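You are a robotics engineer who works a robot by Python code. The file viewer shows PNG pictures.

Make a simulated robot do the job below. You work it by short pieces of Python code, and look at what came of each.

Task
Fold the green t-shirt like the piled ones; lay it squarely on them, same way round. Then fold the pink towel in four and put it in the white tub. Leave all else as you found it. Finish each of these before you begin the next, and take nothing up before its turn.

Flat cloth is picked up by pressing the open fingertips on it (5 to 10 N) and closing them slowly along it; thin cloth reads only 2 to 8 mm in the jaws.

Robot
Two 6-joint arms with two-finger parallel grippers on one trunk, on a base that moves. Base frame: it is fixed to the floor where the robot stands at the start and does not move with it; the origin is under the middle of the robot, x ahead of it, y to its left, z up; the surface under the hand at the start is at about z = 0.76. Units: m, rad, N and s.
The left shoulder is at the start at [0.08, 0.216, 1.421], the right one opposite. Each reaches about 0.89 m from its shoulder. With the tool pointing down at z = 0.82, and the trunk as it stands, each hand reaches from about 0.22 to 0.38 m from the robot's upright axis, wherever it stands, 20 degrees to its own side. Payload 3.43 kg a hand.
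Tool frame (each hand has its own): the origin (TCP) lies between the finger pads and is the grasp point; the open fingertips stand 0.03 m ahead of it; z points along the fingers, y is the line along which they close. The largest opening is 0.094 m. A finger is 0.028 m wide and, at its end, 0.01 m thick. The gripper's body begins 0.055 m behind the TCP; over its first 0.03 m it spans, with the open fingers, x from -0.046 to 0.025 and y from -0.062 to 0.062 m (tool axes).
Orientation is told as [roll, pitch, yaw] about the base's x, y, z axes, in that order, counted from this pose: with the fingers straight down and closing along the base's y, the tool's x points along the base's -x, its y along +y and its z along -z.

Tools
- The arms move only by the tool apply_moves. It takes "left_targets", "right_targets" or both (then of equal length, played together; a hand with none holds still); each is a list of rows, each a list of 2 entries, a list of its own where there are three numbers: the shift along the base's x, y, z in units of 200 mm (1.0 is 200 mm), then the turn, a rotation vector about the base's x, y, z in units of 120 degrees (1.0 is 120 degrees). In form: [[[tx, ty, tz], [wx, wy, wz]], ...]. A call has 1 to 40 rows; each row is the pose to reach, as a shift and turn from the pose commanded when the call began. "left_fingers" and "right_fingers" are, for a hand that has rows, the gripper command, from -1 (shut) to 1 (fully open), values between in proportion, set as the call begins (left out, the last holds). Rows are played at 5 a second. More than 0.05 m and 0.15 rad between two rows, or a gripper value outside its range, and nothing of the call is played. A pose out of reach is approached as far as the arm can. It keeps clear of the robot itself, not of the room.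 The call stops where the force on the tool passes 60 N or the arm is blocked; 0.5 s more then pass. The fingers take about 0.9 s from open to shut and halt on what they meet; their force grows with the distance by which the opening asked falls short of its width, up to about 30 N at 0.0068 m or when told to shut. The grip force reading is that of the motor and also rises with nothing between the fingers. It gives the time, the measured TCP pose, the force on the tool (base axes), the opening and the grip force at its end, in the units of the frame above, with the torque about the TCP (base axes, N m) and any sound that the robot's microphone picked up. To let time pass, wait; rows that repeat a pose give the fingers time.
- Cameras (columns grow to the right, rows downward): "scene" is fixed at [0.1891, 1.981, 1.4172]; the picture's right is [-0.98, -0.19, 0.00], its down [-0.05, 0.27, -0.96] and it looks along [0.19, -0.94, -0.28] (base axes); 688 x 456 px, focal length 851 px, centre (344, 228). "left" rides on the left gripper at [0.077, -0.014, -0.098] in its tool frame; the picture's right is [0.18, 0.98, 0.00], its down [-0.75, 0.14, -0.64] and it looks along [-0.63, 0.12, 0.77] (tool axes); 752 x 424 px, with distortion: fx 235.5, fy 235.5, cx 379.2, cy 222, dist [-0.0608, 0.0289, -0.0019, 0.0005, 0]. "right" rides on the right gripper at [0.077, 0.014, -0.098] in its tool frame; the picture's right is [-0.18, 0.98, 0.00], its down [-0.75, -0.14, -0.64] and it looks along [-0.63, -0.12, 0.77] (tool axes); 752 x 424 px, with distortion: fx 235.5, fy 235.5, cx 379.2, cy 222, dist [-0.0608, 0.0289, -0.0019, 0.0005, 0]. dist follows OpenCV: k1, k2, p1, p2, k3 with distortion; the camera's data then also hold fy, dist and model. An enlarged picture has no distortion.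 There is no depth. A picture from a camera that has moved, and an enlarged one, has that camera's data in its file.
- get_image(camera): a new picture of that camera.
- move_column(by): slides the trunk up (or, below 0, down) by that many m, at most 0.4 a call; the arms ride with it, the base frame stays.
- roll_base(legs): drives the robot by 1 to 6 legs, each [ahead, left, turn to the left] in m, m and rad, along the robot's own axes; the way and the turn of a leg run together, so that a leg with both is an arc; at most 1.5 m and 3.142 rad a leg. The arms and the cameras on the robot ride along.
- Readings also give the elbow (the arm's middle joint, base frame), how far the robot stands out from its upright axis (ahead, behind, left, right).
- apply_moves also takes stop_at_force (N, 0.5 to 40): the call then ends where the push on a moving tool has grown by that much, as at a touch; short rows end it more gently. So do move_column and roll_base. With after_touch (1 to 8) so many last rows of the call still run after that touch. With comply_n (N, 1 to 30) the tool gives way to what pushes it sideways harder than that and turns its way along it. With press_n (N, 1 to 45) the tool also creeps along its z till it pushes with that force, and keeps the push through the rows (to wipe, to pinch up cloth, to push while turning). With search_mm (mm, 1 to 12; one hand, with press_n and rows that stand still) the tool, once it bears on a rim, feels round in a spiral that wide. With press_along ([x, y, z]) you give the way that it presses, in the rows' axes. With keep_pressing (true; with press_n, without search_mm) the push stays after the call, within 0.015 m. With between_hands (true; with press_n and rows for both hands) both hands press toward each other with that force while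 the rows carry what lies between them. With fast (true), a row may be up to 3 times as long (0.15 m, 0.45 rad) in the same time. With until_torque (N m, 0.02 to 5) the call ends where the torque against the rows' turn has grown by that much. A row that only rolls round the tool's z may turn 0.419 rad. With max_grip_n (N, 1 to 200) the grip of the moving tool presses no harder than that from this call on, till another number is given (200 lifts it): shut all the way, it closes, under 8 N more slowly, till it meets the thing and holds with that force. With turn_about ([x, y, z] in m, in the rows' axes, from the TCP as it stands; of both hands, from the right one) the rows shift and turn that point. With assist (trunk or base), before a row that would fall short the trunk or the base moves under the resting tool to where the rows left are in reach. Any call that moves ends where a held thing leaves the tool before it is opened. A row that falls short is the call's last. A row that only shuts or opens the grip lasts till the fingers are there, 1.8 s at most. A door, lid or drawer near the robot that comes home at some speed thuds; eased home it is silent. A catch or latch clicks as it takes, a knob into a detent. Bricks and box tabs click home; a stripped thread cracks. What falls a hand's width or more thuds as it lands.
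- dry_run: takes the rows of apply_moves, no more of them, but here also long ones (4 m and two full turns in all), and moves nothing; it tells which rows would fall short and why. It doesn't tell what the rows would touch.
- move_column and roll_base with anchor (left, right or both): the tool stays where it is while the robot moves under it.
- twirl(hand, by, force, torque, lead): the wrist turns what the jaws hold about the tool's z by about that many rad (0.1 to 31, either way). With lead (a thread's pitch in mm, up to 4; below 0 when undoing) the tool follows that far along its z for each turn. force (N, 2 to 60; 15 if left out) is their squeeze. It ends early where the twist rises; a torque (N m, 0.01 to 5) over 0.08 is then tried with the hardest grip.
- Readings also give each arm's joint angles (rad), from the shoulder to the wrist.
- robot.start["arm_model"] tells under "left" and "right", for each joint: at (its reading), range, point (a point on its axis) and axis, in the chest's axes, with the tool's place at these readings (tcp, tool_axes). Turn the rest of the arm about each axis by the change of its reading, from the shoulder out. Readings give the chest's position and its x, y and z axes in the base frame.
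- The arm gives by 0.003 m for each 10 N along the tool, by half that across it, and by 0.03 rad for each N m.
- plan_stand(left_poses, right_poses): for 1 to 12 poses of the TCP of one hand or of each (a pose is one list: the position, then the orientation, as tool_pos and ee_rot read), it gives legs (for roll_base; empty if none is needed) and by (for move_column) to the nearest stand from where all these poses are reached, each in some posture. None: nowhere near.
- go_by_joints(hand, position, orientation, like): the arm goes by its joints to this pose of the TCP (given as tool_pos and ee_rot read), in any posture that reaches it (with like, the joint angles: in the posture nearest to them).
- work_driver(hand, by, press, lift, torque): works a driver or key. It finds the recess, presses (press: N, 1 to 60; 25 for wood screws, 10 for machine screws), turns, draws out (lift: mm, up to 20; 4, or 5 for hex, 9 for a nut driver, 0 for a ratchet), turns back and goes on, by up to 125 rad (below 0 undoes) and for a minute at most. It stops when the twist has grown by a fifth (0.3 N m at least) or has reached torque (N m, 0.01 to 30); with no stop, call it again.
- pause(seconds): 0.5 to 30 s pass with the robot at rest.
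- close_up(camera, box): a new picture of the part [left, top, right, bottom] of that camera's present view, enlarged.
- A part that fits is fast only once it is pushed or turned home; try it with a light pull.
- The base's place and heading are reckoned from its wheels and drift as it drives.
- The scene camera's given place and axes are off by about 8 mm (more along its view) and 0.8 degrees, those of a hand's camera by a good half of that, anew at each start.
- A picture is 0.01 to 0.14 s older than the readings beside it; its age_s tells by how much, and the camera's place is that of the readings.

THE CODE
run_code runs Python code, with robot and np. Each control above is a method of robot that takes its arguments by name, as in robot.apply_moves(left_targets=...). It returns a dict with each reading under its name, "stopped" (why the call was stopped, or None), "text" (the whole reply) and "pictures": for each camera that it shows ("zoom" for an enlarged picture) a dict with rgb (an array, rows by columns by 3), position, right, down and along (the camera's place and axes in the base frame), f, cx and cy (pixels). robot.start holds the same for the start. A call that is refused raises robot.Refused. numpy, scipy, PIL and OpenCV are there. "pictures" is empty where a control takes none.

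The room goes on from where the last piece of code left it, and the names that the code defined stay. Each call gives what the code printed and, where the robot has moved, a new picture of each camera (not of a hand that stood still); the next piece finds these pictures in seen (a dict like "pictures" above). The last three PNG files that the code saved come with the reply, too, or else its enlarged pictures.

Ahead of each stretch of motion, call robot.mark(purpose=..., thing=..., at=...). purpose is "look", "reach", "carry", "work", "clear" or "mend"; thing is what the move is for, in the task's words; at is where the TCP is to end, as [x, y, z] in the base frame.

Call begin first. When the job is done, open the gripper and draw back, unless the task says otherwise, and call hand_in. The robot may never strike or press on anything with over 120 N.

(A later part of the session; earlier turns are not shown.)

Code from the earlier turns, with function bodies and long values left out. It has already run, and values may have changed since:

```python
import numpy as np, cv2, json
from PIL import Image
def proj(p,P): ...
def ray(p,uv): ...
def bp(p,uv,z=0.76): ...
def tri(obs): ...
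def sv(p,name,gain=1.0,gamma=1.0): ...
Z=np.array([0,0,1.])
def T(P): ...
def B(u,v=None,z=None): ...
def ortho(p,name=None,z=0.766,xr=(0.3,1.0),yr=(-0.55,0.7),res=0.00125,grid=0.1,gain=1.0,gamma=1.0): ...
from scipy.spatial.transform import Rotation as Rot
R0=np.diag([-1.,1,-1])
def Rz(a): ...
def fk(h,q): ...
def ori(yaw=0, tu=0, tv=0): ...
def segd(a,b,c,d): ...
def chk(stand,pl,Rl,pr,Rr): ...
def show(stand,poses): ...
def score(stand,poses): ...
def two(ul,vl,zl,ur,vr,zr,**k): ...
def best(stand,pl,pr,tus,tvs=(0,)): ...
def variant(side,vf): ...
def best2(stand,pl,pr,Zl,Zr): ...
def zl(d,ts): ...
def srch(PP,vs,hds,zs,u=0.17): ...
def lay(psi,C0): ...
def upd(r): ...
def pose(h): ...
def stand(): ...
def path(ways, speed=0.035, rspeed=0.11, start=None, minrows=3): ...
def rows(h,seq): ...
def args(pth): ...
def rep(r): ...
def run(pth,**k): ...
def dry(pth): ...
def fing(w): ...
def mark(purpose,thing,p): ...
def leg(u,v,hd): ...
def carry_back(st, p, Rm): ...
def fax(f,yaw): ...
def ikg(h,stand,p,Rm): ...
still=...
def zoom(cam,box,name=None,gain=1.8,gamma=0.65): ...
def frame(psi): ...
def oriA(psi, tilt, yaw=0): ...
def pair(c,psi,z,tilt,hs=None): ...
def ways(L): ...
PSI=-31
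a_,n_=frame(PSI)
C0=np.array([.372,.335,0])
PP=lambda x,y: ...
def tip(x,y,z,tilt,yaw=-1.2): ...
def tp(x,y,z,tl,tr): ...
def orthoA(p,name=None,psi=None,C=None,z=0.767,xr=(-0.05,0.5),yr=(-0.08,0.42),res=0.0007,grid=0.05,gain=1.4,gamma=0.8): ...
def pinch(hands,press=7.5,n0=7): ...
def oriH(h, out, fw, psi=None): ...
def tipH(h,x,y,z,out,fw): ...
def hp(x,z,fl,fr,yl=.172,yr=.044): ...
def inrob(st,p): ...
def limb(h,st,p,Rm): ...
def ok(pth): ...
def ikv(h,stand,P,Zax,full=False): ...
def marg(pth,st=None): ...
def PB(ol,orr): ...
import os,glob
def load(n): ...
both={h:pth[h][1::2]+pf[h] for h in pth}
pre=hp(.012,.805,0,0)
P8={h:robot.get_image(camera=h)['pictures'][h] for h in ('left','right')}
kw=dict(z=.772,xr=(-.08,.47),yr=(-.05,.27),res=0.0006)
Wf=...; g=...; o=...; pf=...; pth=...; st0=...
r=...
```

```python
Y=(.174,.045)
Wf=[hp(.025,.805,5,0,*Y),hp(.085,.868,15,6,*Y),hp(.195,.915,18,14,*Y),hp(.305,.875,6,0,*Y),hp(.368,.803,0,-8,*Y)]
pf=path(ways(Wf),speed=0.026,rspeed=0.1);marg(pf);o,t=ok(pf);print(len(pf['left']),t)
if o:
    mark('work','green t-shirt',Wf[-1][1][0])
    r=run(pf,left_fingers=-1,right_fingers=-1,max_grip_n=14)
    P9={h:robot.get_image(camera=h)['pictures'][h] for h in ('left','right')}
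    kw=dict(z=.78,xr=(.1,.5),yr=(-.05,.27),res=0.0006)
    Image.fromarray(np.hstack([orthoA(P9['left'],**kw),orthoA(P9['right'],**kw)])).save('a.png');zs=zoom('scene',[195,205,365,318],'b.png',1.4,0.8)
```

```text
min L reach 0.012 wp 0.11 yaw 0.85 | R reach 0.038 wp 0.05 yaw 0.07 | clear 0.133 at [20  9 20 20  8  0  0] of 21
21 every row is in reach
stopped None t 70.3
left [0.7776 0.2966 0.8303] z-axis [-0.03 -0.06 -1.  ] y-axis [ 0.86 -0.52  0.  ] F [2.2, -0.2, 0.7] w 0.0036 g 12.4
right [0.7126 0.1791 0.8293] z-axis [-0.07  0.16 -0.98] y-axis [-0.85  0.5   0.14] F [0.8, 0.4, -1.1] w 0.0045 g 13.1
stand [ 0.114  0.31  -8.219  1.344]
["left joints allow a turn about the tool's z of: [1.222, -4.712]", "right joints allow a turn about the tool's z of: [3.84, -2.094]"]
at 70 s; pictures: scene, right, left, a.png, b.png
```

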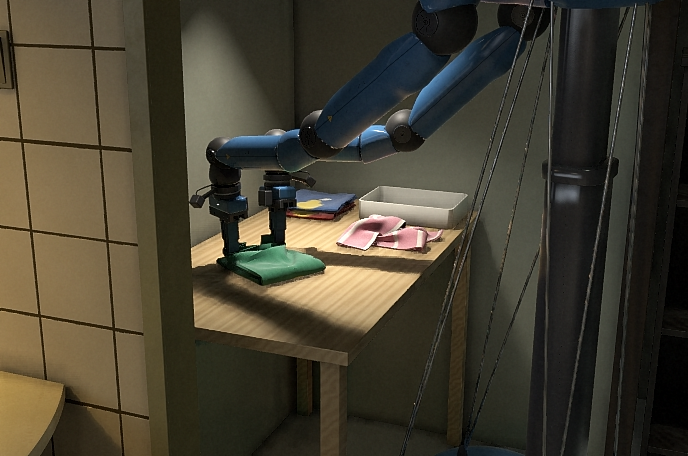

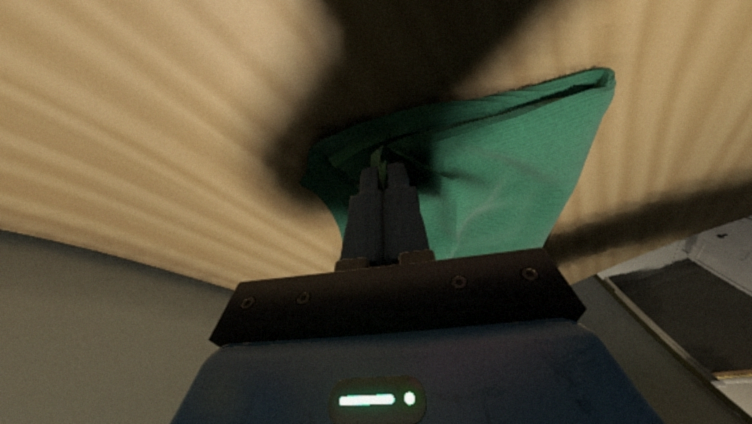

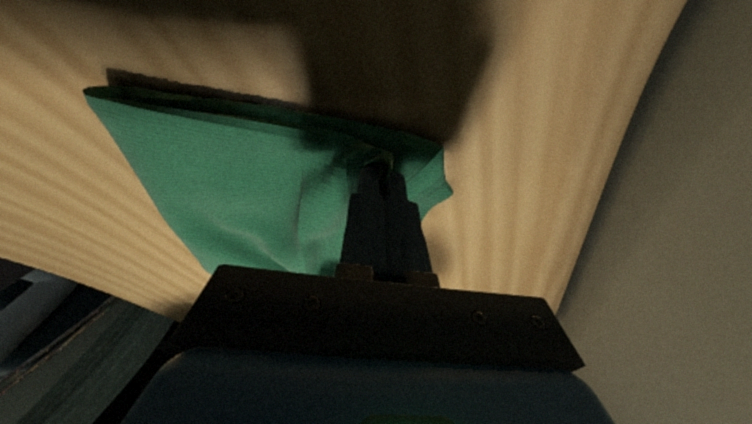

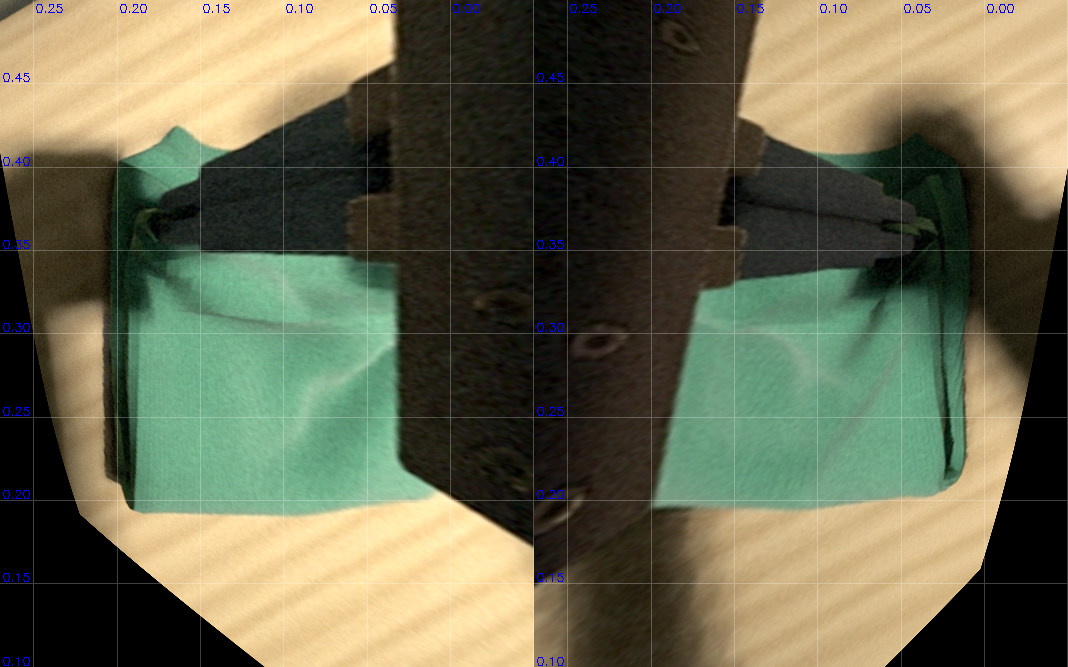

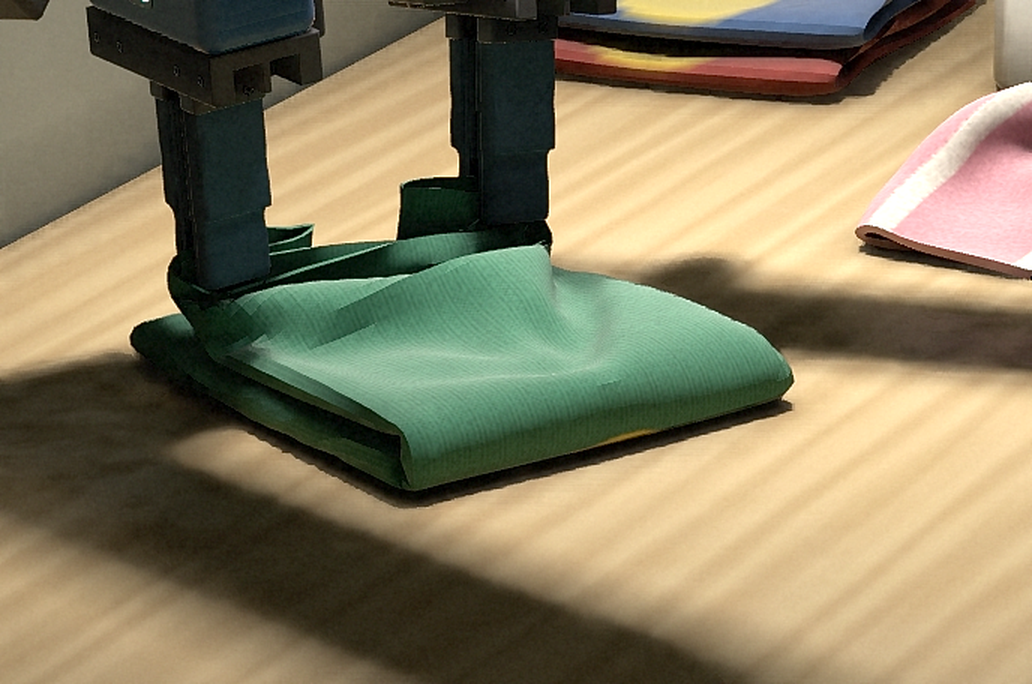

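```python
zoom('left',[170,90,470,280],'a.png',2.2,0.6);zoom('right',[300,90,600,270],'b.png',2.5,0.6);zoom('scene',[205,220,320,296],'c.png',2.0,0.6)
```

```text
at 70 s; pictures: a.png, b.png, c.png
```

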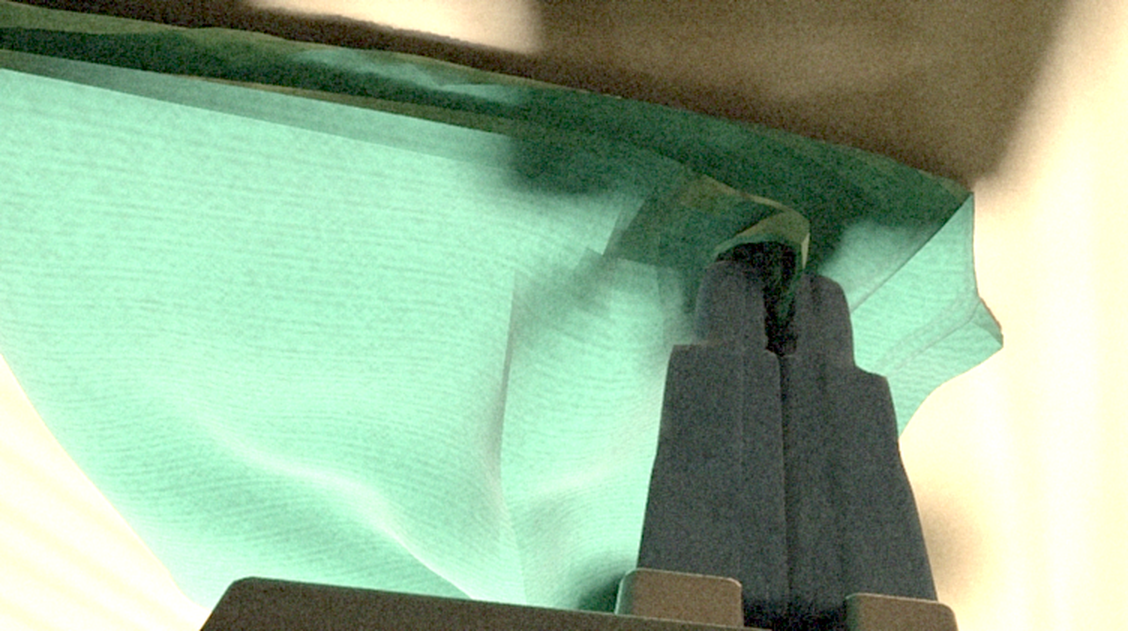

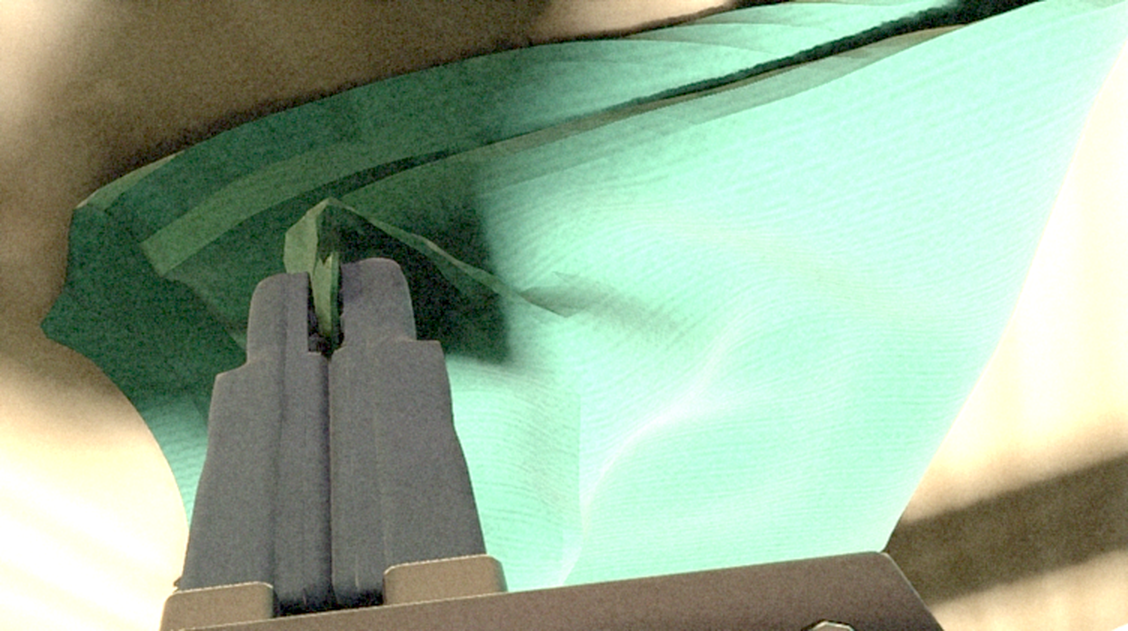

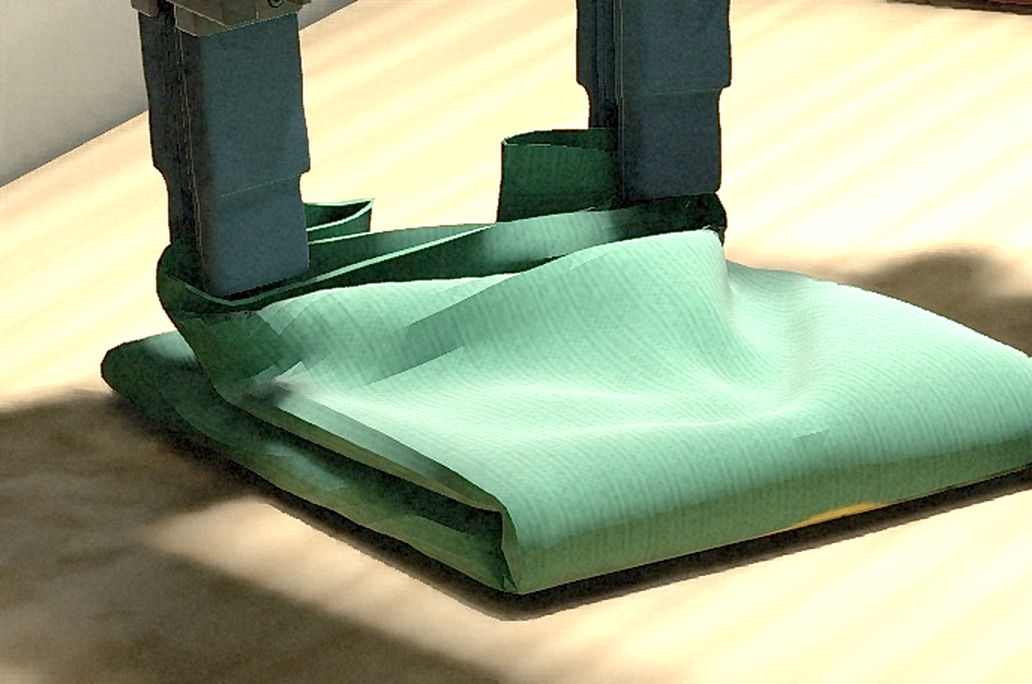

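```python
zc=zoom('scene',[205,220,320,296])
def A3(P): q=T(P)-C0;return np.array([q@a_,q@n_,q[2]])
for nm,uv in (('peak',(715,232)),('foldL_bottom',(515,592)),('foldL_top',(500,500)),('tipL',(205,295)),('tipR',(720,192)),('shoulderL',(103,370))):
    print(nm,[A3(bp(zc,np.array(uv)/1.5,z_)).round(3).tolist() for z_ in (.765,.78,.795,.81,.825)])
```

```text
peak [[0.442, -0.02, 0.765], [0.402, 0.006, 0.78], [0.362, 0.033, 0.795], [0.322, 0.06, 0.81], [0.282, 0.087, 0.825]]
foldL_bottom [[0.225, 0.188, 0.765], [0.19, 0.21, 0.78], [0.155, 0.232, 0.795], [0.12, 0.254, 0.81], [0.085, 0.276, 0.825]]
foldL_top [[0.285, 0.153, 0.765], [0.249, 0.176, 0.78], [0.212, 0.199, 0.795], [0.176, 0.222, 0.81], [0.14, 0.245, 0.825]]
tipL [[0.481, 0.125, 0.765], [0.44, 0.148, 0.78], [0.399, 0.172, 0.795], [0.359, 0.195, 0.81], [0.318, 0.219, 0.825]]
tipR [[0.473, -0.044, 0.765], [0.433, -0.016, 0.78], [0.392, 0.011, 0.795], [0.351, 0.039, 0.81], [0.311, 0.066, 0.825]]
shoulderL [[0.441, 0.18, 0.765], [0.401, 0.203, 0.78], [0.361, 0.225, 0.795], [0.321, 0.247, 0.81], [0.281, 0.269, 0.825]]
at 70 s; pictures: 145_zoom.png
```

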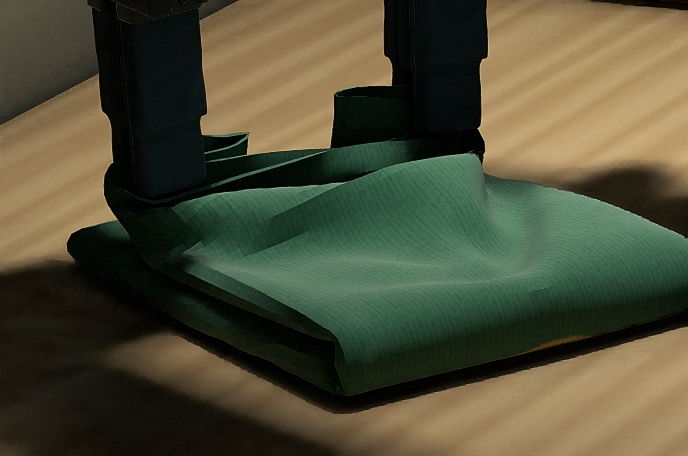

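```python
W1=[hp(.384,.797,5,-8,*Y)];p1=path(ways(W1),minrows=3);marg(p1)
W2=[hp(.398,.803,10,-6,*Y),hp(.405,.85,14,0,*Y)];p2=path(ways(W2),speed=0.015,start={'left':W1[0][0],'right':W1[0][1]});marg(p2)
o,t=ok({h:p1[h]+p2[h] for h in p1});print(t)
if o:
    mark('work','green t-shirt',W1[-1][1][0]);r=run(p1)
    mark('clear','green t-shirt',W2[-1][1][0])
    r=upd(robot.apply_moves(left_targets=still(1),right_targets=still(1),left_fingers=fing(0.022),right_fingers=fing(0.022)))
    r=run(p2)
    P9={h:robot.get_image(camera=h)['pictures'][h] for h in ('left','right')}
    kw=dict(z=.785,xr=(.1,.5),yr=(-.05,.27),res=0.0006)
    Image.fromarray(np.hstack([orthoA(P9['left'],**kw),orthoA(P9['right'],**kw)])).save('a.png');zoom('scene',[205,220,335,306],'c.png',2.0,0.6)
```

```text
min L reach 0.012 wp 0.61 yaw 0.85 | R reach 0.024 wp 0.44 yaw 0.81 | clear 0.134 at [0 0 0 2 0 0 0] of 3
min L reach 0.018 wp 0.58 yaw 0.86 | R reach 0.022 wp 0.37 yaw 0.81 | clear 0.134 at [0 4 0 0 4 4 4] of 5
every row is in reach
stopped None t 71.5
left [0.7899 0.2896 0.8272] z-axis [ 0.03 -0.1  -0.99] y-axis [ 0.86 -0.51  0.08] F [1.5, -1.3, 1.3] w 0.0036 g 12.6
right [0.7257 0.1706 0.8257] z-axis [-0.07  0.17 -0.98] y-axis [-0.85  0.51  0.14] F [-0.1, -0.5, -0.3] w 0.0045 g 12.6
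stand [ 0.114  0.31  -8.219  1.344]
["left joints allow a turn about the tool's z of: [1.222, -4.712]", "right joints allow a turn about the tool's z of: [3.84, -1.92]"]
stopped None t 78.2
left [0.8031 0.2808 0.8791] z-axis [ 0.17 -0.18 -0.97] y-axis [ 0.83 -0.5   0.24] F [2.6, -0.3, 1.1] w 0.0216 g 0.0
right [0.7406 0.1624 0.8801] z-axis [ 0.05  0.09 -0.99] y-axis [-0.86  0.52  0.01] F [-1.2, -0.4, -1.4] w 0.0224 g 0.1
stand [ 0.114  0.31  -8.219  1.344]
["left joints allow a turn about the tool's z of: [1.222, -4.712]", "right joints allow a turn about the tool's z of: [3.84, -2.094]"]
at 78 s; pictures: scene, right, left, a.png, c.png
```

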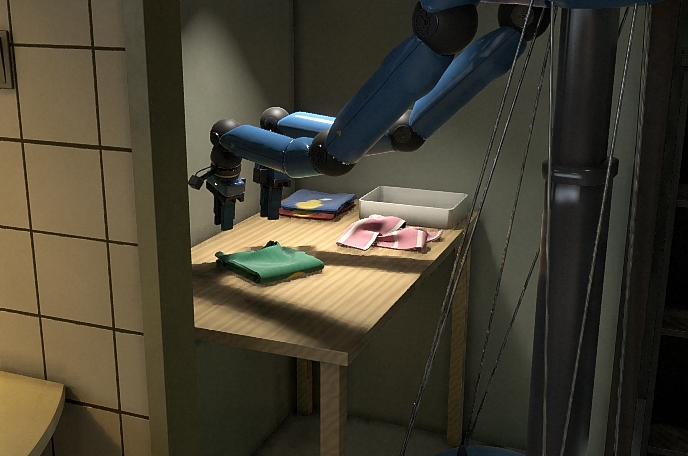

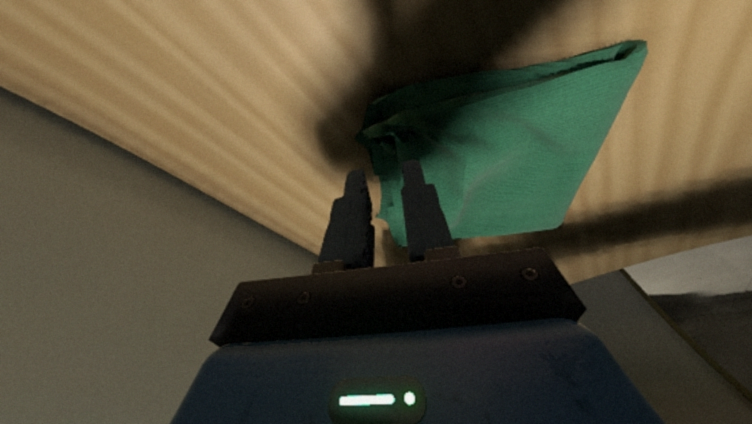

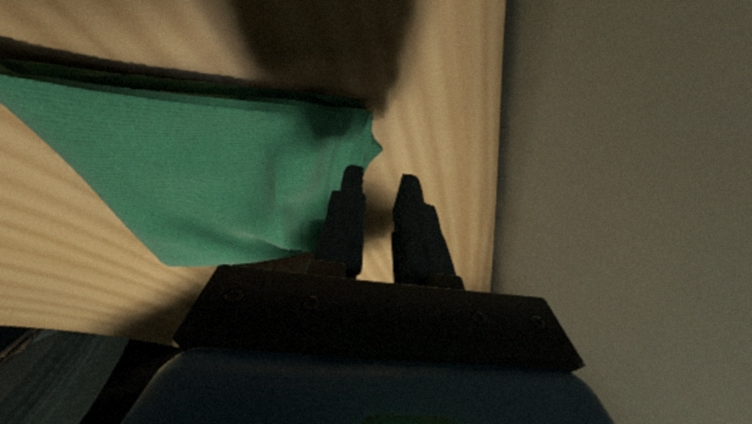

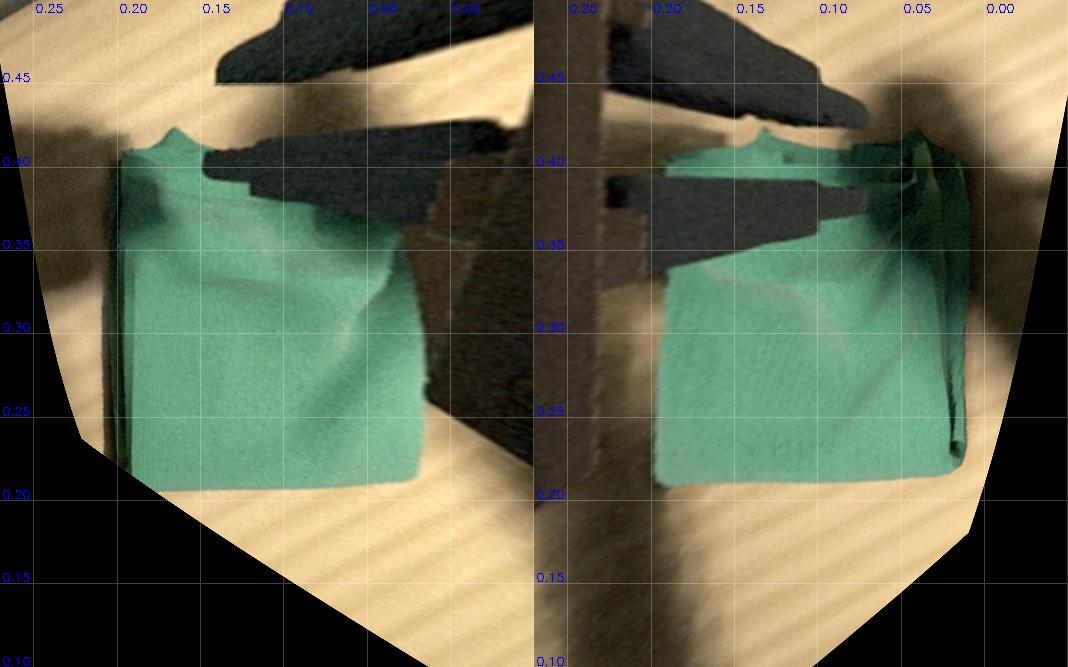

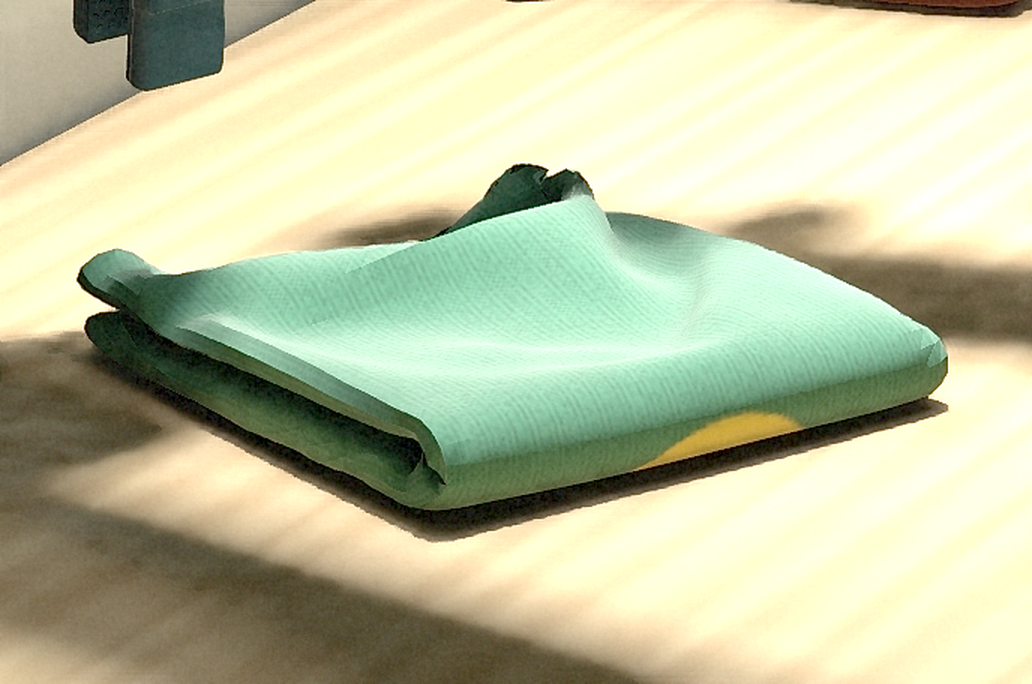

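```python
def oriC(d,lean,tilt):
    # d: lay direction (deg, table frame). closing along d, camera toward the left of d.
    # lean>0: wrist toward the left of d; tilt>0: fingers trail (point to -d)
    a,n=frame(d)
    return Rot.from_rotvec(n*np.radians(tilt)).as_matrix()@Rot.from_rotvec(-a*np.radians(lean)).as_matrix()@Rz(np.radians(d-90))@R0
def cp(c,d,z,hs,ll,lr,tl,tr):
    a,n=frame(d);c=np.array([c[0],c[1],z]);o=[]
    for sg,l,t in ((1,ll,tl),(-1,lr,tr)):
        Rm=oriC(d,l,t);o.append((c+sg*hs*n-0.03*Rm[:,2],Rm))
    return tuple(o)
cG=(C0+.215*a_+.107*n_)[:2];print(cG, oriC(90,10,30)[:,2],oriC(90,0,0)[:,0])
# way for the right hand: turn its camera inward while the left waits aside
for hs,ll,lr in ((.068,4,-4),(.068,8,-6),(.070,10,-8),(.072,12,-10),(.072,15,-12)):
    g=cp(cG,PSI,.765,hs,ll,lr,0,0)
    mid=(tipH('left',.25,.25,.85,10,0),(C0+.28*a_+.0*n_+.87*Z,ori(-31)))
    up=cp(cG,PSI,.81,hs+.02,ll,lr,0,0)
    p1=path(ways([mid]),speed=.045,rspeed=.14);p2=path(ways([up,g]),speed=.045,rspeed=.14,start={'left':mid[0],'right':mid[1]})
    pth={h:p1[h]+p2[h] for h in p1};o,t=ok(pth);print(hs,ll,lr,len(p1['left']),len(pth['left']),t[:200])
    if o: break
marg(pth)
```

```text
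[0.6114 0.316 ] [ 0.1736 -0.4924 -0.8529] [-1.  0.  0.]
0.068 4 -4 14 34 every row is in reach
min L reach 0.051 wp 0.12 yaw 0.87 | R reach 0.061 wp 0.10 yaw 0.54 | clear 0.140 at [ 0 17  0  0 18 33  0] of 34
at 78 s; pictures: scene
```

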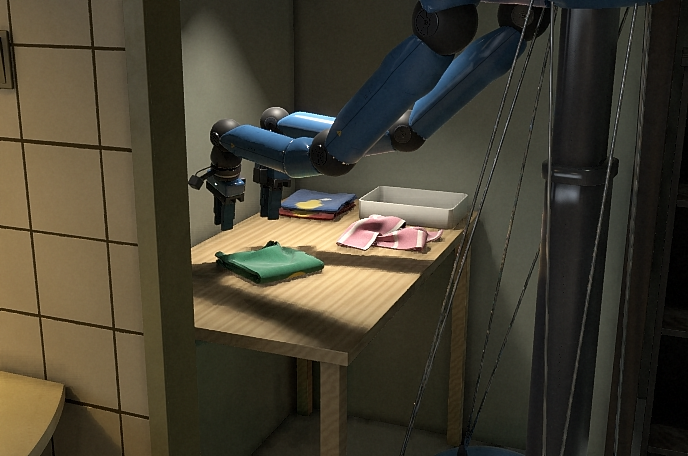

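```python
for hs in (.06,.05,.04,.02):
    g=cp(cG,PSI,.765,hs,0,0,0,0);up=cp(cG,PSI,.81,.09,4,-4,0,0)
    p2=path(ways([up,g]),speed=.045,rspeed=.14,start={'left':mid[0],'right':mid[1]})
    pth={h:p1[h]+p2[h] for h in p1};o,t=ok(pth);print(hs,len(pth['left']),t[:330])
# hand outline from the first scene pictures: left hand vertical, seen from its side
p=load('031_zoom') if os.path.exists('pics/031_zoom.json') else None
print([f for f in sorted(os.listdir('pics')) if 'zoom.png' in f][:24])
```

```text
0.06 34 every row is in reach
0.05 34 left hand would fall short: row 34 (row 34: the arm would meet the other arm; short by 0.008 m and 0.0 rad; another posture of the arm reaches the last pose; with assist the robot looks for a place from which the rows are in reach)
0.04 34 left hand would fall short: row 34 (row 34: the arm would meet the other arm; short by 0.02 m and 0.017 rad; another posture of the arm reaches the last pose; with assist the robot looks for a place from which the rows are in reach)
0.02 34 left hand would fall short: row 33 (row 33: the arm would meet the other arm; short by 0.01 m and 0.0 rad; another posture of the arm reaches the last pose; with assist the robot looks for a place from which the rows are in reach)
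right hand would fall short: row 33 (row 33: the arm would meet the other arm; short by 0.01 m and 
['002_zoom.png', '003_zoom.png', '004_zoom.png', '005_zoom.png', '006_zoom.png', '007_zoom.png', '008_zoom.png', '009_zoom.png', '020_zoom.png', '021_zoom.png', '022_zoom.png', '023_zoom.png', '037_zoom.png', '038_zoom.png', '039_zoom.png', '050_zoom.png', '052_zoom.png', '053_zoom.png', '056_zoom.png', '057_zoom.png', '064_zoom.png', '066_zoom.png', '074_zoom.png', '082_zoom.png']
at 78 s; pictures: scene
```

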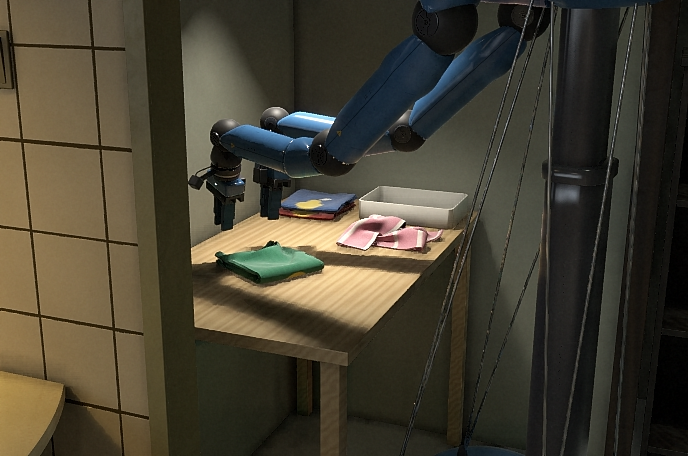

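```python
p=load('038_zoom');res=0.0005
us=np.arange(0.10,-0.14,-res);zs_=np.arange(0.24,-0.04,-res)
Zg,Ug=np.meshgrid(zs_,us,indexing='ij')
uv=proj(p,B(0.4053+0.006+Ug,np.full_like(Ug,0.423),0.7924+0.005+Zg)).astype(np.float32)
im=cv2.remap(p['rgb'],uv[...,0],uv[...,1],cv2.INTER_CUBIC);im=((np.clip(im/255*2,0,1))**0.6*255).astype(np.uint8)
for x in np.arange(-0.12,0.101,0.02): c=int((0.10-x)/res);cv2.line(im,(c,0),(c,im.shape[0]),(255,0,0),1);cv2.putText(im,'%d'%round(-x*1000),(c,12),0,0.4,(0,0,255),1)
for x in np.arange(-0.02,0.24,0.02): c=int((0.24-x)/res);cv2.line(im,(0,c),(im.shape[1],c),(255,0,0),1);cv2.putText(im,'%d'%round(x*1000),(0,c),0,0.4,(0,0,255),1)
Image.fromarray(im).resize((960,1120)).save('a.png')
```

```text
at 78 s; pictures: a.png
```

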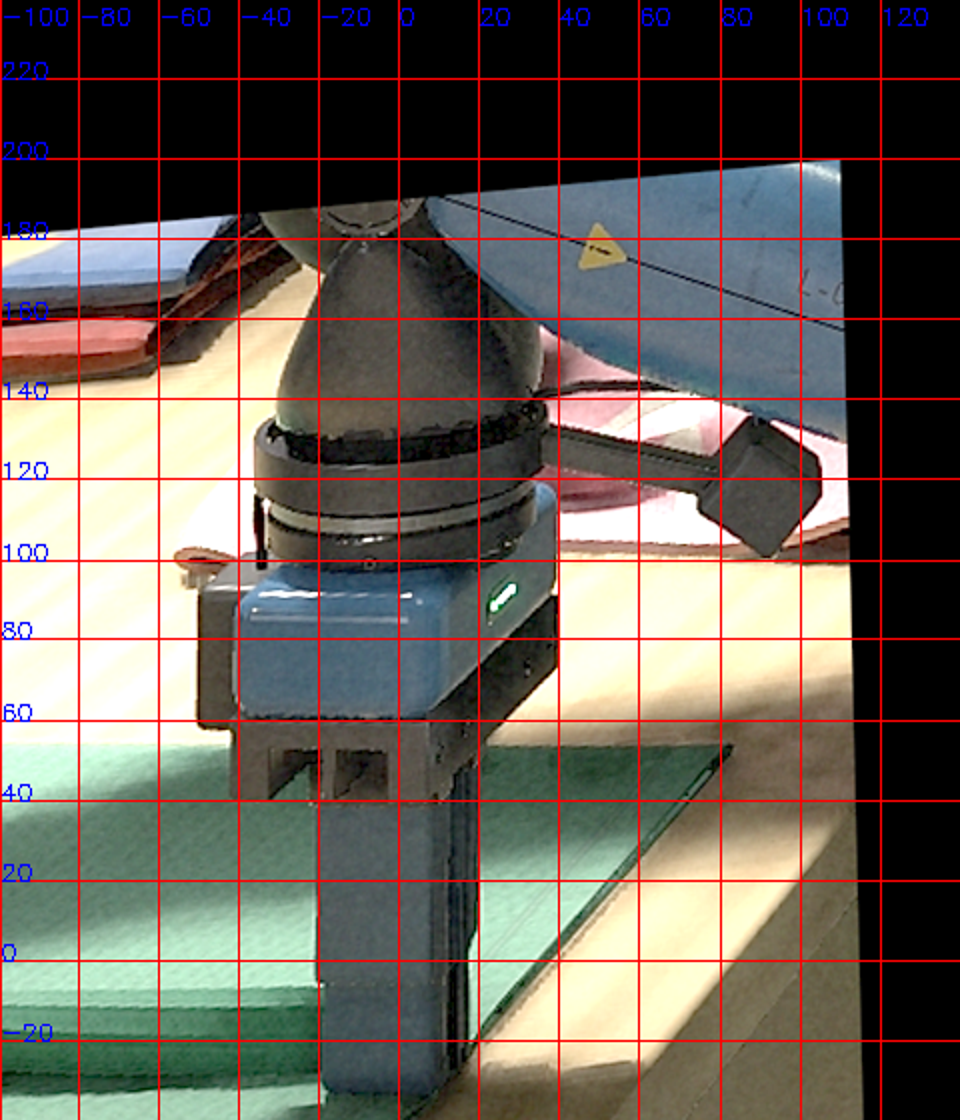

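```python
def handsph(h,p,Rm):
    sg=-1 if h=='left' else 1
    L_=[(0,0,z,.016) for z in (.02,0,-.02,-.04)]+[(0,y,z,.027) for y in (-.04,0,.04) for z in (-.07,-.088)]+[(-.028,0,-.08,.022),(0,0,-.12,.038),(0,0,-.155,.036),(0,0,-.205,.038),(.088,.014*sg,-.112,.018),(.058,.008*sg,-.122,.009)]
    L_=np.array(L_);return p+L_[:,:3]@Rm.T,L_[:,3]
def armsph(h,st,p,Rm):
    a=ikg(h,st,p,Rm);c,r=handsph(h,p,Rm);t=np.linspace(0,1,9)[:,None]
    c=np.r_[c,a['w']+(a['e']-a['w'])*t,a['e']+(a['sh']-a['e'])*t];r=np.r_[r,np.linspace(.038,.05,9),np.full(9,.052)]
    return a,c,r
def clr(st,e):
    a,ca,ra=armsph('left',st,*e[0]);b,cb,rb=armsph('right',st,*e[1])
    gap=(np.linalg.norm(ca[:,None]-cb[None],axis=-1)-ra[:,None]-rb[None]).min()
    c=np.r_[ca,cb];r=np.r_[ra,rb]
    wall=min((0.94-c[:,0]-r).min(),(c[:,1]-r+0.435).min());hand=np.r_[4:len(ra),len(ra)+4:len(r)]
    return np.array([a['reach'],a['wp'],a['yaw'],b['reach'],b['wp'],b['yaw'],gap,wall,(c[hand,2]-r[hand]).min()])
NM='Lreach Lwp Lyaw Rreach Rwp Ryaw gap wall low'
def marg2(pth,st=None):
    o=np.array([clr(st or stand(),e) for e in zip(pth['left'],pth['right'])])
    print(' '.join('%s %.3f@%d'%(n,m,i) for n,m,i in zip(NM.split(),o.min(0),o.argmin(0))),'of',len(o));return o
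SCL=np.array([.02,.06,.06,.02,.06,.06,.015,.02])
def sc9(o): return min((o[:8]/SCL).min(),(o[8]-.765)/.015)
HSC,LL,LR=.068,6,-6
print(NM);print('grasp',clr(stand(),cp(cG,PSI,.765,HSC,LL,LR,0,0)))
res=[]
for (u,v,hd) in ((.16,-.08,0),(.16,-.08,8),(.17,-.04,0),(.17,-.04,-8),(.18,-.08,-8),(.18,-.06,5)):
  for zc in (1.32,1.344,1.37,1.40):
    st=(u,v,np.radians(hd),zc);tot=[]
    for c,z_ in (((.785,-.33),1.03),((.785,-.365),.985),((.785,-.27),.90),((.785,-.178),.818)):
        b=max((sc9(clr(st,cp(c,90,z_,HSC,LL,lr,tl,tr))),tl,tr,lr) for tl in (45,60,72) for tr in (0,15,30,45) for lr in (-6,4))
        tot.append(b)
    res.append((min(t[0] for t in tot),st,tot))
res.sort(key=lambda x:-x[0])
for r_ in res[:6]: print(round(r_[0],2),np.round([*r_[1][:2],np.degrees(r_[1][2]),r_[1][3]],3),np.round(r_[2],2).tolist())
```

```text
Lreach Lwp Lyaw Rreach Rwp Ryaw gap wall low
grasp [0.1161 0.3092 0.9375 0.133  0.3962 0.5522 0.0221 0.2259 0.8375]
1.0 [ 0.18 -0.06  5.    1.4 ] [[1.15, 72.0, 45.0, -6.0], [1.51, 72.0, 15.0, 4.0], [2.24, 60.0, 0.0, 4.0], [1.0, 60.0, 0.0, 4.0]]
0.76 [ 0.17  -0.04   0.     1.344] [[0.76, 72.0, 45.0, -6.0], [1.51, 72.0, 15.0, 4.0], [2.24, 72.0, 15.0, 4.0], [1.2, 72.0, 0.0, 4.0]]
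0.71 [ 0.16 -0.08  0.    1.32] [[0.71, 72.0, 45.0, -6.0], [1.25, 72.0, 15.0, 4.0], [2.24, 72.0, 15.0, 4.0], [0.96, 72.0, 0.0, 4.0]]
0.6 [ 0.17 -0.04  0.    1.37] [[1.22, 72.0, 45.0, -6.0], [1.51, 72.0, 15.0, 4.0], [2.24, 72.0, 15.0, 4.0], [0.6, 72.0, 0.0, 4.0]]
0.57 [ 0.16 -0.08  8.    1.37] [[0.57, 72.0, 45.0, -6.0], [1.51, 72.0, 15.0, 4.0], [2.24, 60.0, 0.0, 4.0], [1.26, 45.0, 0.0, 4.0]]
0.51 [ 0.16 -0.08  8.    1.4 ] [[1.22, 72.0, 45.0, -6.0], [1.49, 60.0, 15.0, 4.0], [1.58, 60.0, 0.0, 4.0], [0.51, 45.0, 0.0, 4.0]]
at 78 s; pictures: none, as the robot has not moved
```

```python
SP=(.18,-.06,np.radians(3),1.385)
for nm,c,z_,opts in (('over',(.785,-.33),1.025,[(72,40,6,-6),(72,35,10,0),(75,30,10,4)]),('touch',(.785,-.365),.985,[(72,30,6,-6),(72,25,10,0)]),('mid',(.785,-.27),.90,[(72,25,6,-6),(72,25,10,0)]),('end',(.785,-.178),.818,[(70,20,6,-6),(70,30,6,-6),(70,20,10,0),(70,35,10,0),(65,20,10,4)])):
    for tl,tr,ll,lr in opts: print(nm,(tl,tr,ll,lr),clr(SP,cp(c,90,z_,HSC,ll,lr,tl,tr)).round(3))
SB=stand()[:3]+(1.385,)
def toB(c,d):
    q=Rz(SB[2]-SP[2])@np.array([c[0]-SP[0],c[1]-SP[1],0]);return (q[0]+SB[0],q[1]+SB[1]),d+np.degrees(SB[2]-SP[2])
cE,dE=toB((.785,-.33),90);print(cE,dE)
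for f,c,z_ in ((0,(.66,.29),.87),(0,(.70,.27),.96),(.15,(.70,.25),1.01),(.3,(.70,.22),1.025),(.5,(.70,.15),1.025),(.7,(.69,.08),1.025),(.85,(.68,.02),1.025)):
    d=PSI+(dE-PSI)*f
    b=sorted([(round(sc9(clr(SB,cp(c,d,z_,HSC,8,-4,tl,tr))),2),tl,tr) for tl in range(-45,76,15) for tr in range(-45,61,15)],reverse=True)
    print(f,round(d),z_,[tuple(map(float,x)) for x in b[:6]])
```

```text
over (72, 40, 6, -6) [0.091 0.979 0.462 0.044 0.071 0.959 0.018 0.024 0.991]
over (72, 35, 10, 0) [0.102 1.05  0.442 0.073 0.086 0.979 0.011 0.037 0.99 ]
over (75, 30, 10, 4) [0.098 1.081 0.448 0.094 0.097 1.006 0.017 0.045 0.985]
touch (72, 30, 6, -6) [0.055 1.103 0.406 0.045 0.145 1.07  0.043 0.024 0.951]
touch (72, 25, 10, 0) [0.065 1.179 0.385 0.072 0.158 1.099 0.037 0.037 0.95 ]
mid (72, 25, 6, -6) [0.043 1.014 0.567 0.011 0.364 0.945 0.051 0.024 0.866]
mid (72, 25, 10, 0) [0.053 1.094 0.549 0.034 0.345 0.937 0.04  0.037 0.865]
end (70, 20, 6, -6) [ 0.014  0.913  0.744 -0.036  0.595  0.83   0.054  0.024  0.787]
end (70, 30, 6, -6) [ 0.014  0.913  0.744 -0.054  0.517  0.775  0.044  0.024  0.787]
end (70, 20, 10, 0) [ 0.024  0.983  0.73  -0.015  0.701  0.819  0.044  0.037  0.787]
end (70, 35, 10, 0) [ 0.024  0.983  0.73  -0.045  0.569  0.735  0.03   0.037  0.787]
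end (65, 20, 10, 4) [ 0.036  1.004  0.714 -0.002  0.773  0.811  0.028  0.045  0.796]
(np.float64(0.6548971997613922), np.float64(-0.07249713342438391)) 78.7810125714314
0 -31 0.87 [(3.69, -45.0, 0.0), (3.11, 0.0, -45.0), (2.85, -30.0, 0.0), (2.85, -45.0, -15.0), (2.32, 0.0, -30.0), (2.32, -15.0, -45.0)]
0 -31 0.96 [(2.56, -45.0, -15.0), (2.32, -15.0, -45.0), (2.25, -30.0, -15.0), (2.25, -45.0, -30.0), (1.46, -15.0, -30.0), (1.46, -30.0, -45.0)]
0.15 -15 1.01 [(2.25, -45.0, -30.0), (1.46, -30.0, -45.0), (1.28, -30.0, -30.0), (1.28, -45.0, -45.0), (1.16, -15.0, -30.0), (1.16, -15.0, -45.0)]
0.3 2 1.025 [(2.25, -45.0, -30.0), (1.46, -30.0, -45.0), (1.28, -30.0, -30.0), (1.28, -45.0, -45.0), (0.74, -30.0, -15.0), (0.74, -45.0, -15.0)]
0.5 24 1.025 [(2.25, -45.0, -30.0), (1.46, -30.0, -45.0), (1.28, -30.0, -30.0), (1.28, -45.0, -45.0), (0.88, -30.0, -15.0), (0.88, -45.0, -15.0)]
0.7 46 1.025 [(2.73, 60.0, -45.0), (2.66, 60.0, -30.0), (1.97, 45.0, -30.0), (1.97, 45.0, -45.0), (1.31, -30.0, -45.0), (1.28, 75.0, -30.0)]
0.85 62 1.025 [(2.88, 75.0, -45.0), (2.88, 60.0, -45.0), (2.88, 45.0, -45.0), (2.88, 30.0, -45.0), (2.61, 15.0, -45.0), (1.66, 0.0, -45.0)]
at 78 s; pictures: none, as the robot has not moved
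```

```python
ZT=1.345;UP=0.11
SP=(.18,-.06,np.radians(3),ZT);SB=stand()[:3]+(stand()[3]+UP,)
cE,dE=toB((.785,-.345),90);print(cE,dE)
for nm,c,z_,opts in (('touch',(.785,-.345),.99,[(72,35,10,0),(70,35,10,-3),(65,35,8,-4),(60,30,8,-4)]),('mid',(.785,-.27),.90,[(70,25,10,0),(60,25,8,-4)]),('end',(.785,-.178),.818,[(70,12,10,3),(60,15,10,0),(55,15,10,0),(50,15,10,0),(60,25,10,2)])):
    for tl,tr,ll,lr in opts: print(nm,(tl,tr,ll,lr),clr(SP,cp(c,90,z_,HSC,ll,lr,tl,tr)).round(3))
for f,c,z_ in ((0,(.66,.29),.93),(0,(.69,.27),.985),(.2,(.70,.24),1.0),(.4,(.71,.19),1.0),(.55,(.71,.14),1.01),(.7,(.70,.08),1.03),(.85,(.68,.0),1.06),(1,cE,1.10)):
    d=PSI+(dE-PSI)*f
    b=[(abs(tl-tr)+.3*abs(tl)+.3*abs(tr),round(sc9(clr(SB,cp(c,d,z_,HSC,9,-4,tl,tr))),2),tl,tr) for tl in range(-30,76,10) for tr in range(-30,51,10)]
    g=sorted([x for x in b if x[1]>=.9]) or sorted(b,key=lambda x:-x[1])
    print(f,round(d),z_,[tuple(map(float,x[1:])) for x in g[:7]])
```

```text
(np.float64(0.6519788084259543), np.float64(-0.08721049442767748)) 78.7810125714314
touch (72, 35, 10, 0) [0.097 1.071 0.417 0.076 0.087 1.004 0.009 0.037 0.955]
touch (70, 35, 10, -3) [0.1   1.048 0.413 0.065 0.066 1.006 0.009 0.031 0.959]
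touch (65, 35, 8, -4) [0.099 0.954 0.411 0.061 0.06  1.007 0.005 0.029 0.969]
touch (60, 30, 8, -4) [0.102 0.89  0.396 0.065 0.039 1.036 0.    0.029 0.978]
mid (70, 25, 10, 0) [0.082 1.04  0.544 0.049 0.228 0.937 0.038 0.037 0.869]
mid (60, 25, 8, -4) [0.092 0.929 0.522 0.034 0.216 0.942 0.038 0.029 0.888]
end (70, 12, 10, 3) [0.053 0.945 0.73  0.026 0.495 0.864 0.046 0.043 0.787]
end (60, 15, 10, 0) [0.075 0.938 0.694 0.011 0.518 0.85  0.038 0.037 0.806]
end (55, 15, 10, 0) [0.084 0.917 0.671 0.011 0.518 0.85  0.034 0.037 0.815]
end (50, 15, 10, 0) [0.091 0.888 0.645 0.011 0.518 0.85  0.03  0.037 0.824]
end (60, 25, 10, 2) [0.075 0.938 0.694 0.002 0.592 0.785 0.025 0.041 0.806]
0 -31 0.93 [(1.38, 0.0, 0.0), (1.38, -10.0, -10.0), (1.38, 10.0, 10.0), (1.21, 20.0, 20.0), (1.38, -20.0, -20.0), (1.35, 0.0, -10.0), (1.35, 10.0, 0.0)]
0 -31 0.985 [(1.38, 0.0, 0.0), (0.99, 10.0, 10.0), (1.38, -10.0, -10.0), (1.38, -20.0, -20.0), (0.99, 0.0, 10.0), (1.27, 10.0, 0.0), (1.35, 0.0, -10.0)]
0.2 -9 1.0 [(1.38, 0.0, 0.0), (1.38, -10.0, -10.0), (1.38, -20.0, -20.0), (1.35, 0.0, -10.0), (1.89, -10.0, 0.0), (1.38, -30.0, -30.0), (1.35, -10.0, -20.0)]
0.4 13 1.0 [(1.38, 0.0, 0.0), (1.38, -10.0, -10.0), (1.38, 10.0, 10.0), (1.38, -20.0, -20.0), (1.35, 0.0, -10.0), (1.35, 10.0, 0.0), (1.84, 0.0, 10.0)]
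0.55 29 1.01 [(1.38, 0.0, 0.0), (1.18, 10.0, 10.0), (1.38, -10.0, -10.0), (1.38, -20.0, -20.0), (1.18, 0.0, 10.0), (1.35, 0.0, -10.0), (1.35, 10.0, 0.0)]
0.7 46 1.03 [(1.38, 0.0, 0.0), (1.35, 10.0, 10.0), (1.38, -10.0, -10.0), (1.38, -20.0, -20.0), (1.35, 0.0, -10.0), (1.35, 10.0, 0.0), (0.93, -30.0, -30.0)]
0.85 62 1.06 [(1.2, 30.0, 20.0), (1.13, 20.0, 0.0), (1.43, 10.0, -10.0), (1.58, 0.0, -20.0), (1.13, 30.0, 10.0), (1.43, -10.0, -30.0), (1.41, 40.0, 20.0)]
1 79 1.1 [(0.62, 70.0, 30.0), (0.59, 70.0, 40.0), (0.14, 20.0, -30.0), (0.14, 30.0, -30.0), (0.14, 40.0, -30.0), (0.14, 50.0, -30.0), (0.14, 60.0, -30.0)]
at 78 s; pictures: none, as the robot has not moved
```

```python
def pairinfo(st,e):
    a,ca,ra=armsph('left',st,*e[0]);b,cb,rb=armsph('right',st,*e[1])
    D=np.linalg.norm(ca[:,None]-cb[None],axis=-1)-ra[:,None]-rb[None];return np.unravel_index(D.argmin(),D.shape)
for ZT in (1.345,1.36):
  for SPx in ((.18,-.06,3),(.18,-.08,3),(.18,-.08,8)):
    SP=(SPx[0],SPx[1],np.radians(SPx[2]),ZT)
    b=[]
    for tl in (60,70,80):
      for tr in (15,22,30):
        for ll,lr in ((6,-4),(8,0),(12,2),(16,6)):
            e=cp((.785,-.345),90,.982,HSC,ll,lr,tl,tr);o=clr(SP,e);b.append((round(sc9(o),2),tl,tr,ll,lr,o[[4,6,7]].round(3).tolist(),tuple(map(int,pairinfo(SP,e)))))
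    b.sort(reverse=True);print(ZT,SPx);[print('   ',x) for x in b[:3]]
    print('    end',[clr(SP,cp((.785,-.178),90,.818,HSC,12,lr,65,tr))[[0,3,6]].round(3).tolist() for tr,lr in ((12,2),(20,6))])
```

```text
1.345 (0.18, -0.06, 3)
    (np.float64(1.61), 80, 30, 12, 2, [0.096, 0.025, 0.041], (5, 21))
    (np.float64(1.61), 80, 22, 16, 6, [0.097, 0.028, 0.049], (14, 23))
    (np.float64(1.38), 80, 30, 16, 6, [0.131, 0.021, 0.049], (5, 21))
    end [[0.069, 0.022, 0.044], [0.069, 0.024, 0.025]]
1.345 (0.18, -0.08, 3)
    (np.float64(1.45), 80, 30, 16, 6, [0.118, 0.022, 0.049], (5, 21))
    (np.float64(1.43), 80, 22, 16, 6, [0.086, 0.03, 0.049], (5, 21))
    (np.float64(1.39), 80, 30, 12, 2, [0.084, 0.027, 0.041], (5, 21))
    end [[0.073, 0.018, 0.044], [0.073, 0.019, 0.025]]
1.345 (0.18, -0.08, 8)
    (np.float64(0.86), 80, 22, 16, 6, [0.051, 0.019, 0.049], (14, 23))
    (np.float64(0.81), 80, 30, 12, 2, [0.048, 0.017, 0.041], (5, 21))
    (np.float64(0.79), 80, 30, 16, 6, [0.086, 0.012, 0.049], (14, 23))
    end [[0.059, 0.035, 0.044], [0.059, 0.036, 0.025]]
1.36 (0.18, -0.06, 3)
    (np.float64(2.18), 80, 22, 16, 6, [0.131, 0.035, 0.049], (5, 21))
    (np.float64(2.04), 80, 30, 12, 2, [0.128, 0.033, 0.041], (5, 21))
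    (np.float64(1.87), 80, 30, 16, 6, [0.163, 0.028, 0.049], (5, 21))
    end [[0.059, 0.015, 0.044], [0.059, 0.017, 0.025]]
1.36 (0.18, -0.08, 3)
    (np.float64(2.0), 80, 22, 16, 6, [0.12, 0.037, 0.049], (5, 21))
    (np.float64(1.94), 80, 30, 16, 6, [0.15, 0.029, 0.049], (5, 21))
    (np.float64(1.93), 80, 30, 12, 2, [0.116, 0.034, 0.041], (5, 21))
    end [[0.063, 0.011, 0.044], [0.063, 0.012, 0.025]]
1.36 (0.18, -0.08, 8)
    (np.float64(1.43), 80, 22, 16, 6, [0.086, 0.028, 0.049], (5, 21))
    (np.float64(1.36), 80, 30, 16, 6, [0.119, 0.02, 0.049], (5, 21))
    (np.float64(1.34), 80, 30, 12, 2, [0.08, 0.024, 0.041], (5, 21))
    end [[0.048, 0.028, 0.044], [0.048, 0.029, 0.025]]
at 78 s; pictures: none, as the robot has not moved
```

```python
SP=(.18,-.06,np.radians(3),1.35);SB=stand()[:3]+(stand()[3]+UP,)
cE,dE=toB((.785,-.345),90);zE=.982+SB[3]-SP[3];print(cE,dE,zE)
def turnways(c0):
    D=lambda f:PSI+(dE-PSI)*f
    return [cp((c0[0]+.04,c0[1]-.025),D(0),.93,HSC,8,-5,0,0),cp((.695,.255),D(.12),.99,HSC,9,-4,0,0),cp((.71,.19),D(.4),1.005,HSC,9,-4,0,0),
      cp((.70,.08),D(.7),1.025,HSC,10,-3,14,2),cp((.68,.0),D(.87),1.05,HSC,11,-1,48,14),cp(cE,dE,zE,HSC,12,2,80,28)]
layways=[cp((.785,-.30),90,.945,HSC,12,2,78,26),cp((.785,-.24),90,.885,HSC,12,2,74,21),cp((.785,-.178),90,.818,HSC,12,3,68,14)]
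g=cp(cG,PSI,.765,HSC,7,-5,0,0);gup=cp(cG,PSI,.765+UP,HSC,7,-5,0,0)
pt=path(ways(turnways(cG)),speed=.03,rspeed=.11,start={'left':gup[0],'right':gup[1]});o=marg2(pt,SB)
e0=cp((.785,-.345),90,.982,HSC,12,2,80,28)
pl2=path(ways(layways),speed=.025,start={'left':e0[0],'right':e0[1]});o=marg2(pl2,SP)
mid=(tipH('left',.25,.25,.85,10,0),(C0+.28*a_+.0*n_+.87*Z,ori(-31)))
chain={h:[mid[i],cp(cG,PSI,.81,.085,7,-5,0,0)[i],g[i]]+[carry_back(SB,*x) for x in pt[h][2::2]]+[carry_back(SP,*x) for x in [e0[i]]+pl2[h][1::2]+pl2[h][-1:]] for i,h in enumerate(('left','right'))}
print(len(chain['left']),ok(chain))
```

```text
(np.float64(0.6519788084259543), np.float64(-0.08721049442767748)) 78.7810125714314 1.0861
Lreach 0.083@33 Lwp 0.125@7 Lyaw 0.419@33 Rreach 0.046@22 Rwp 0.088@29 Ryaw 0.563@0 gap 0.019@16 wall 0.129@17 low 0.959@0 of 34
Lreach 0.059@10 Lwp 0.993@10 Lyaw 0.437@0 Rreach 0.021@10 Rwp 0.109@0 Ryaw 0.851@10 gap 0.034@0 wall 0.041@0 low 0.791@10 of 11
26 (True, 'every row is in reach')
at 78 s; pictures: scene
```

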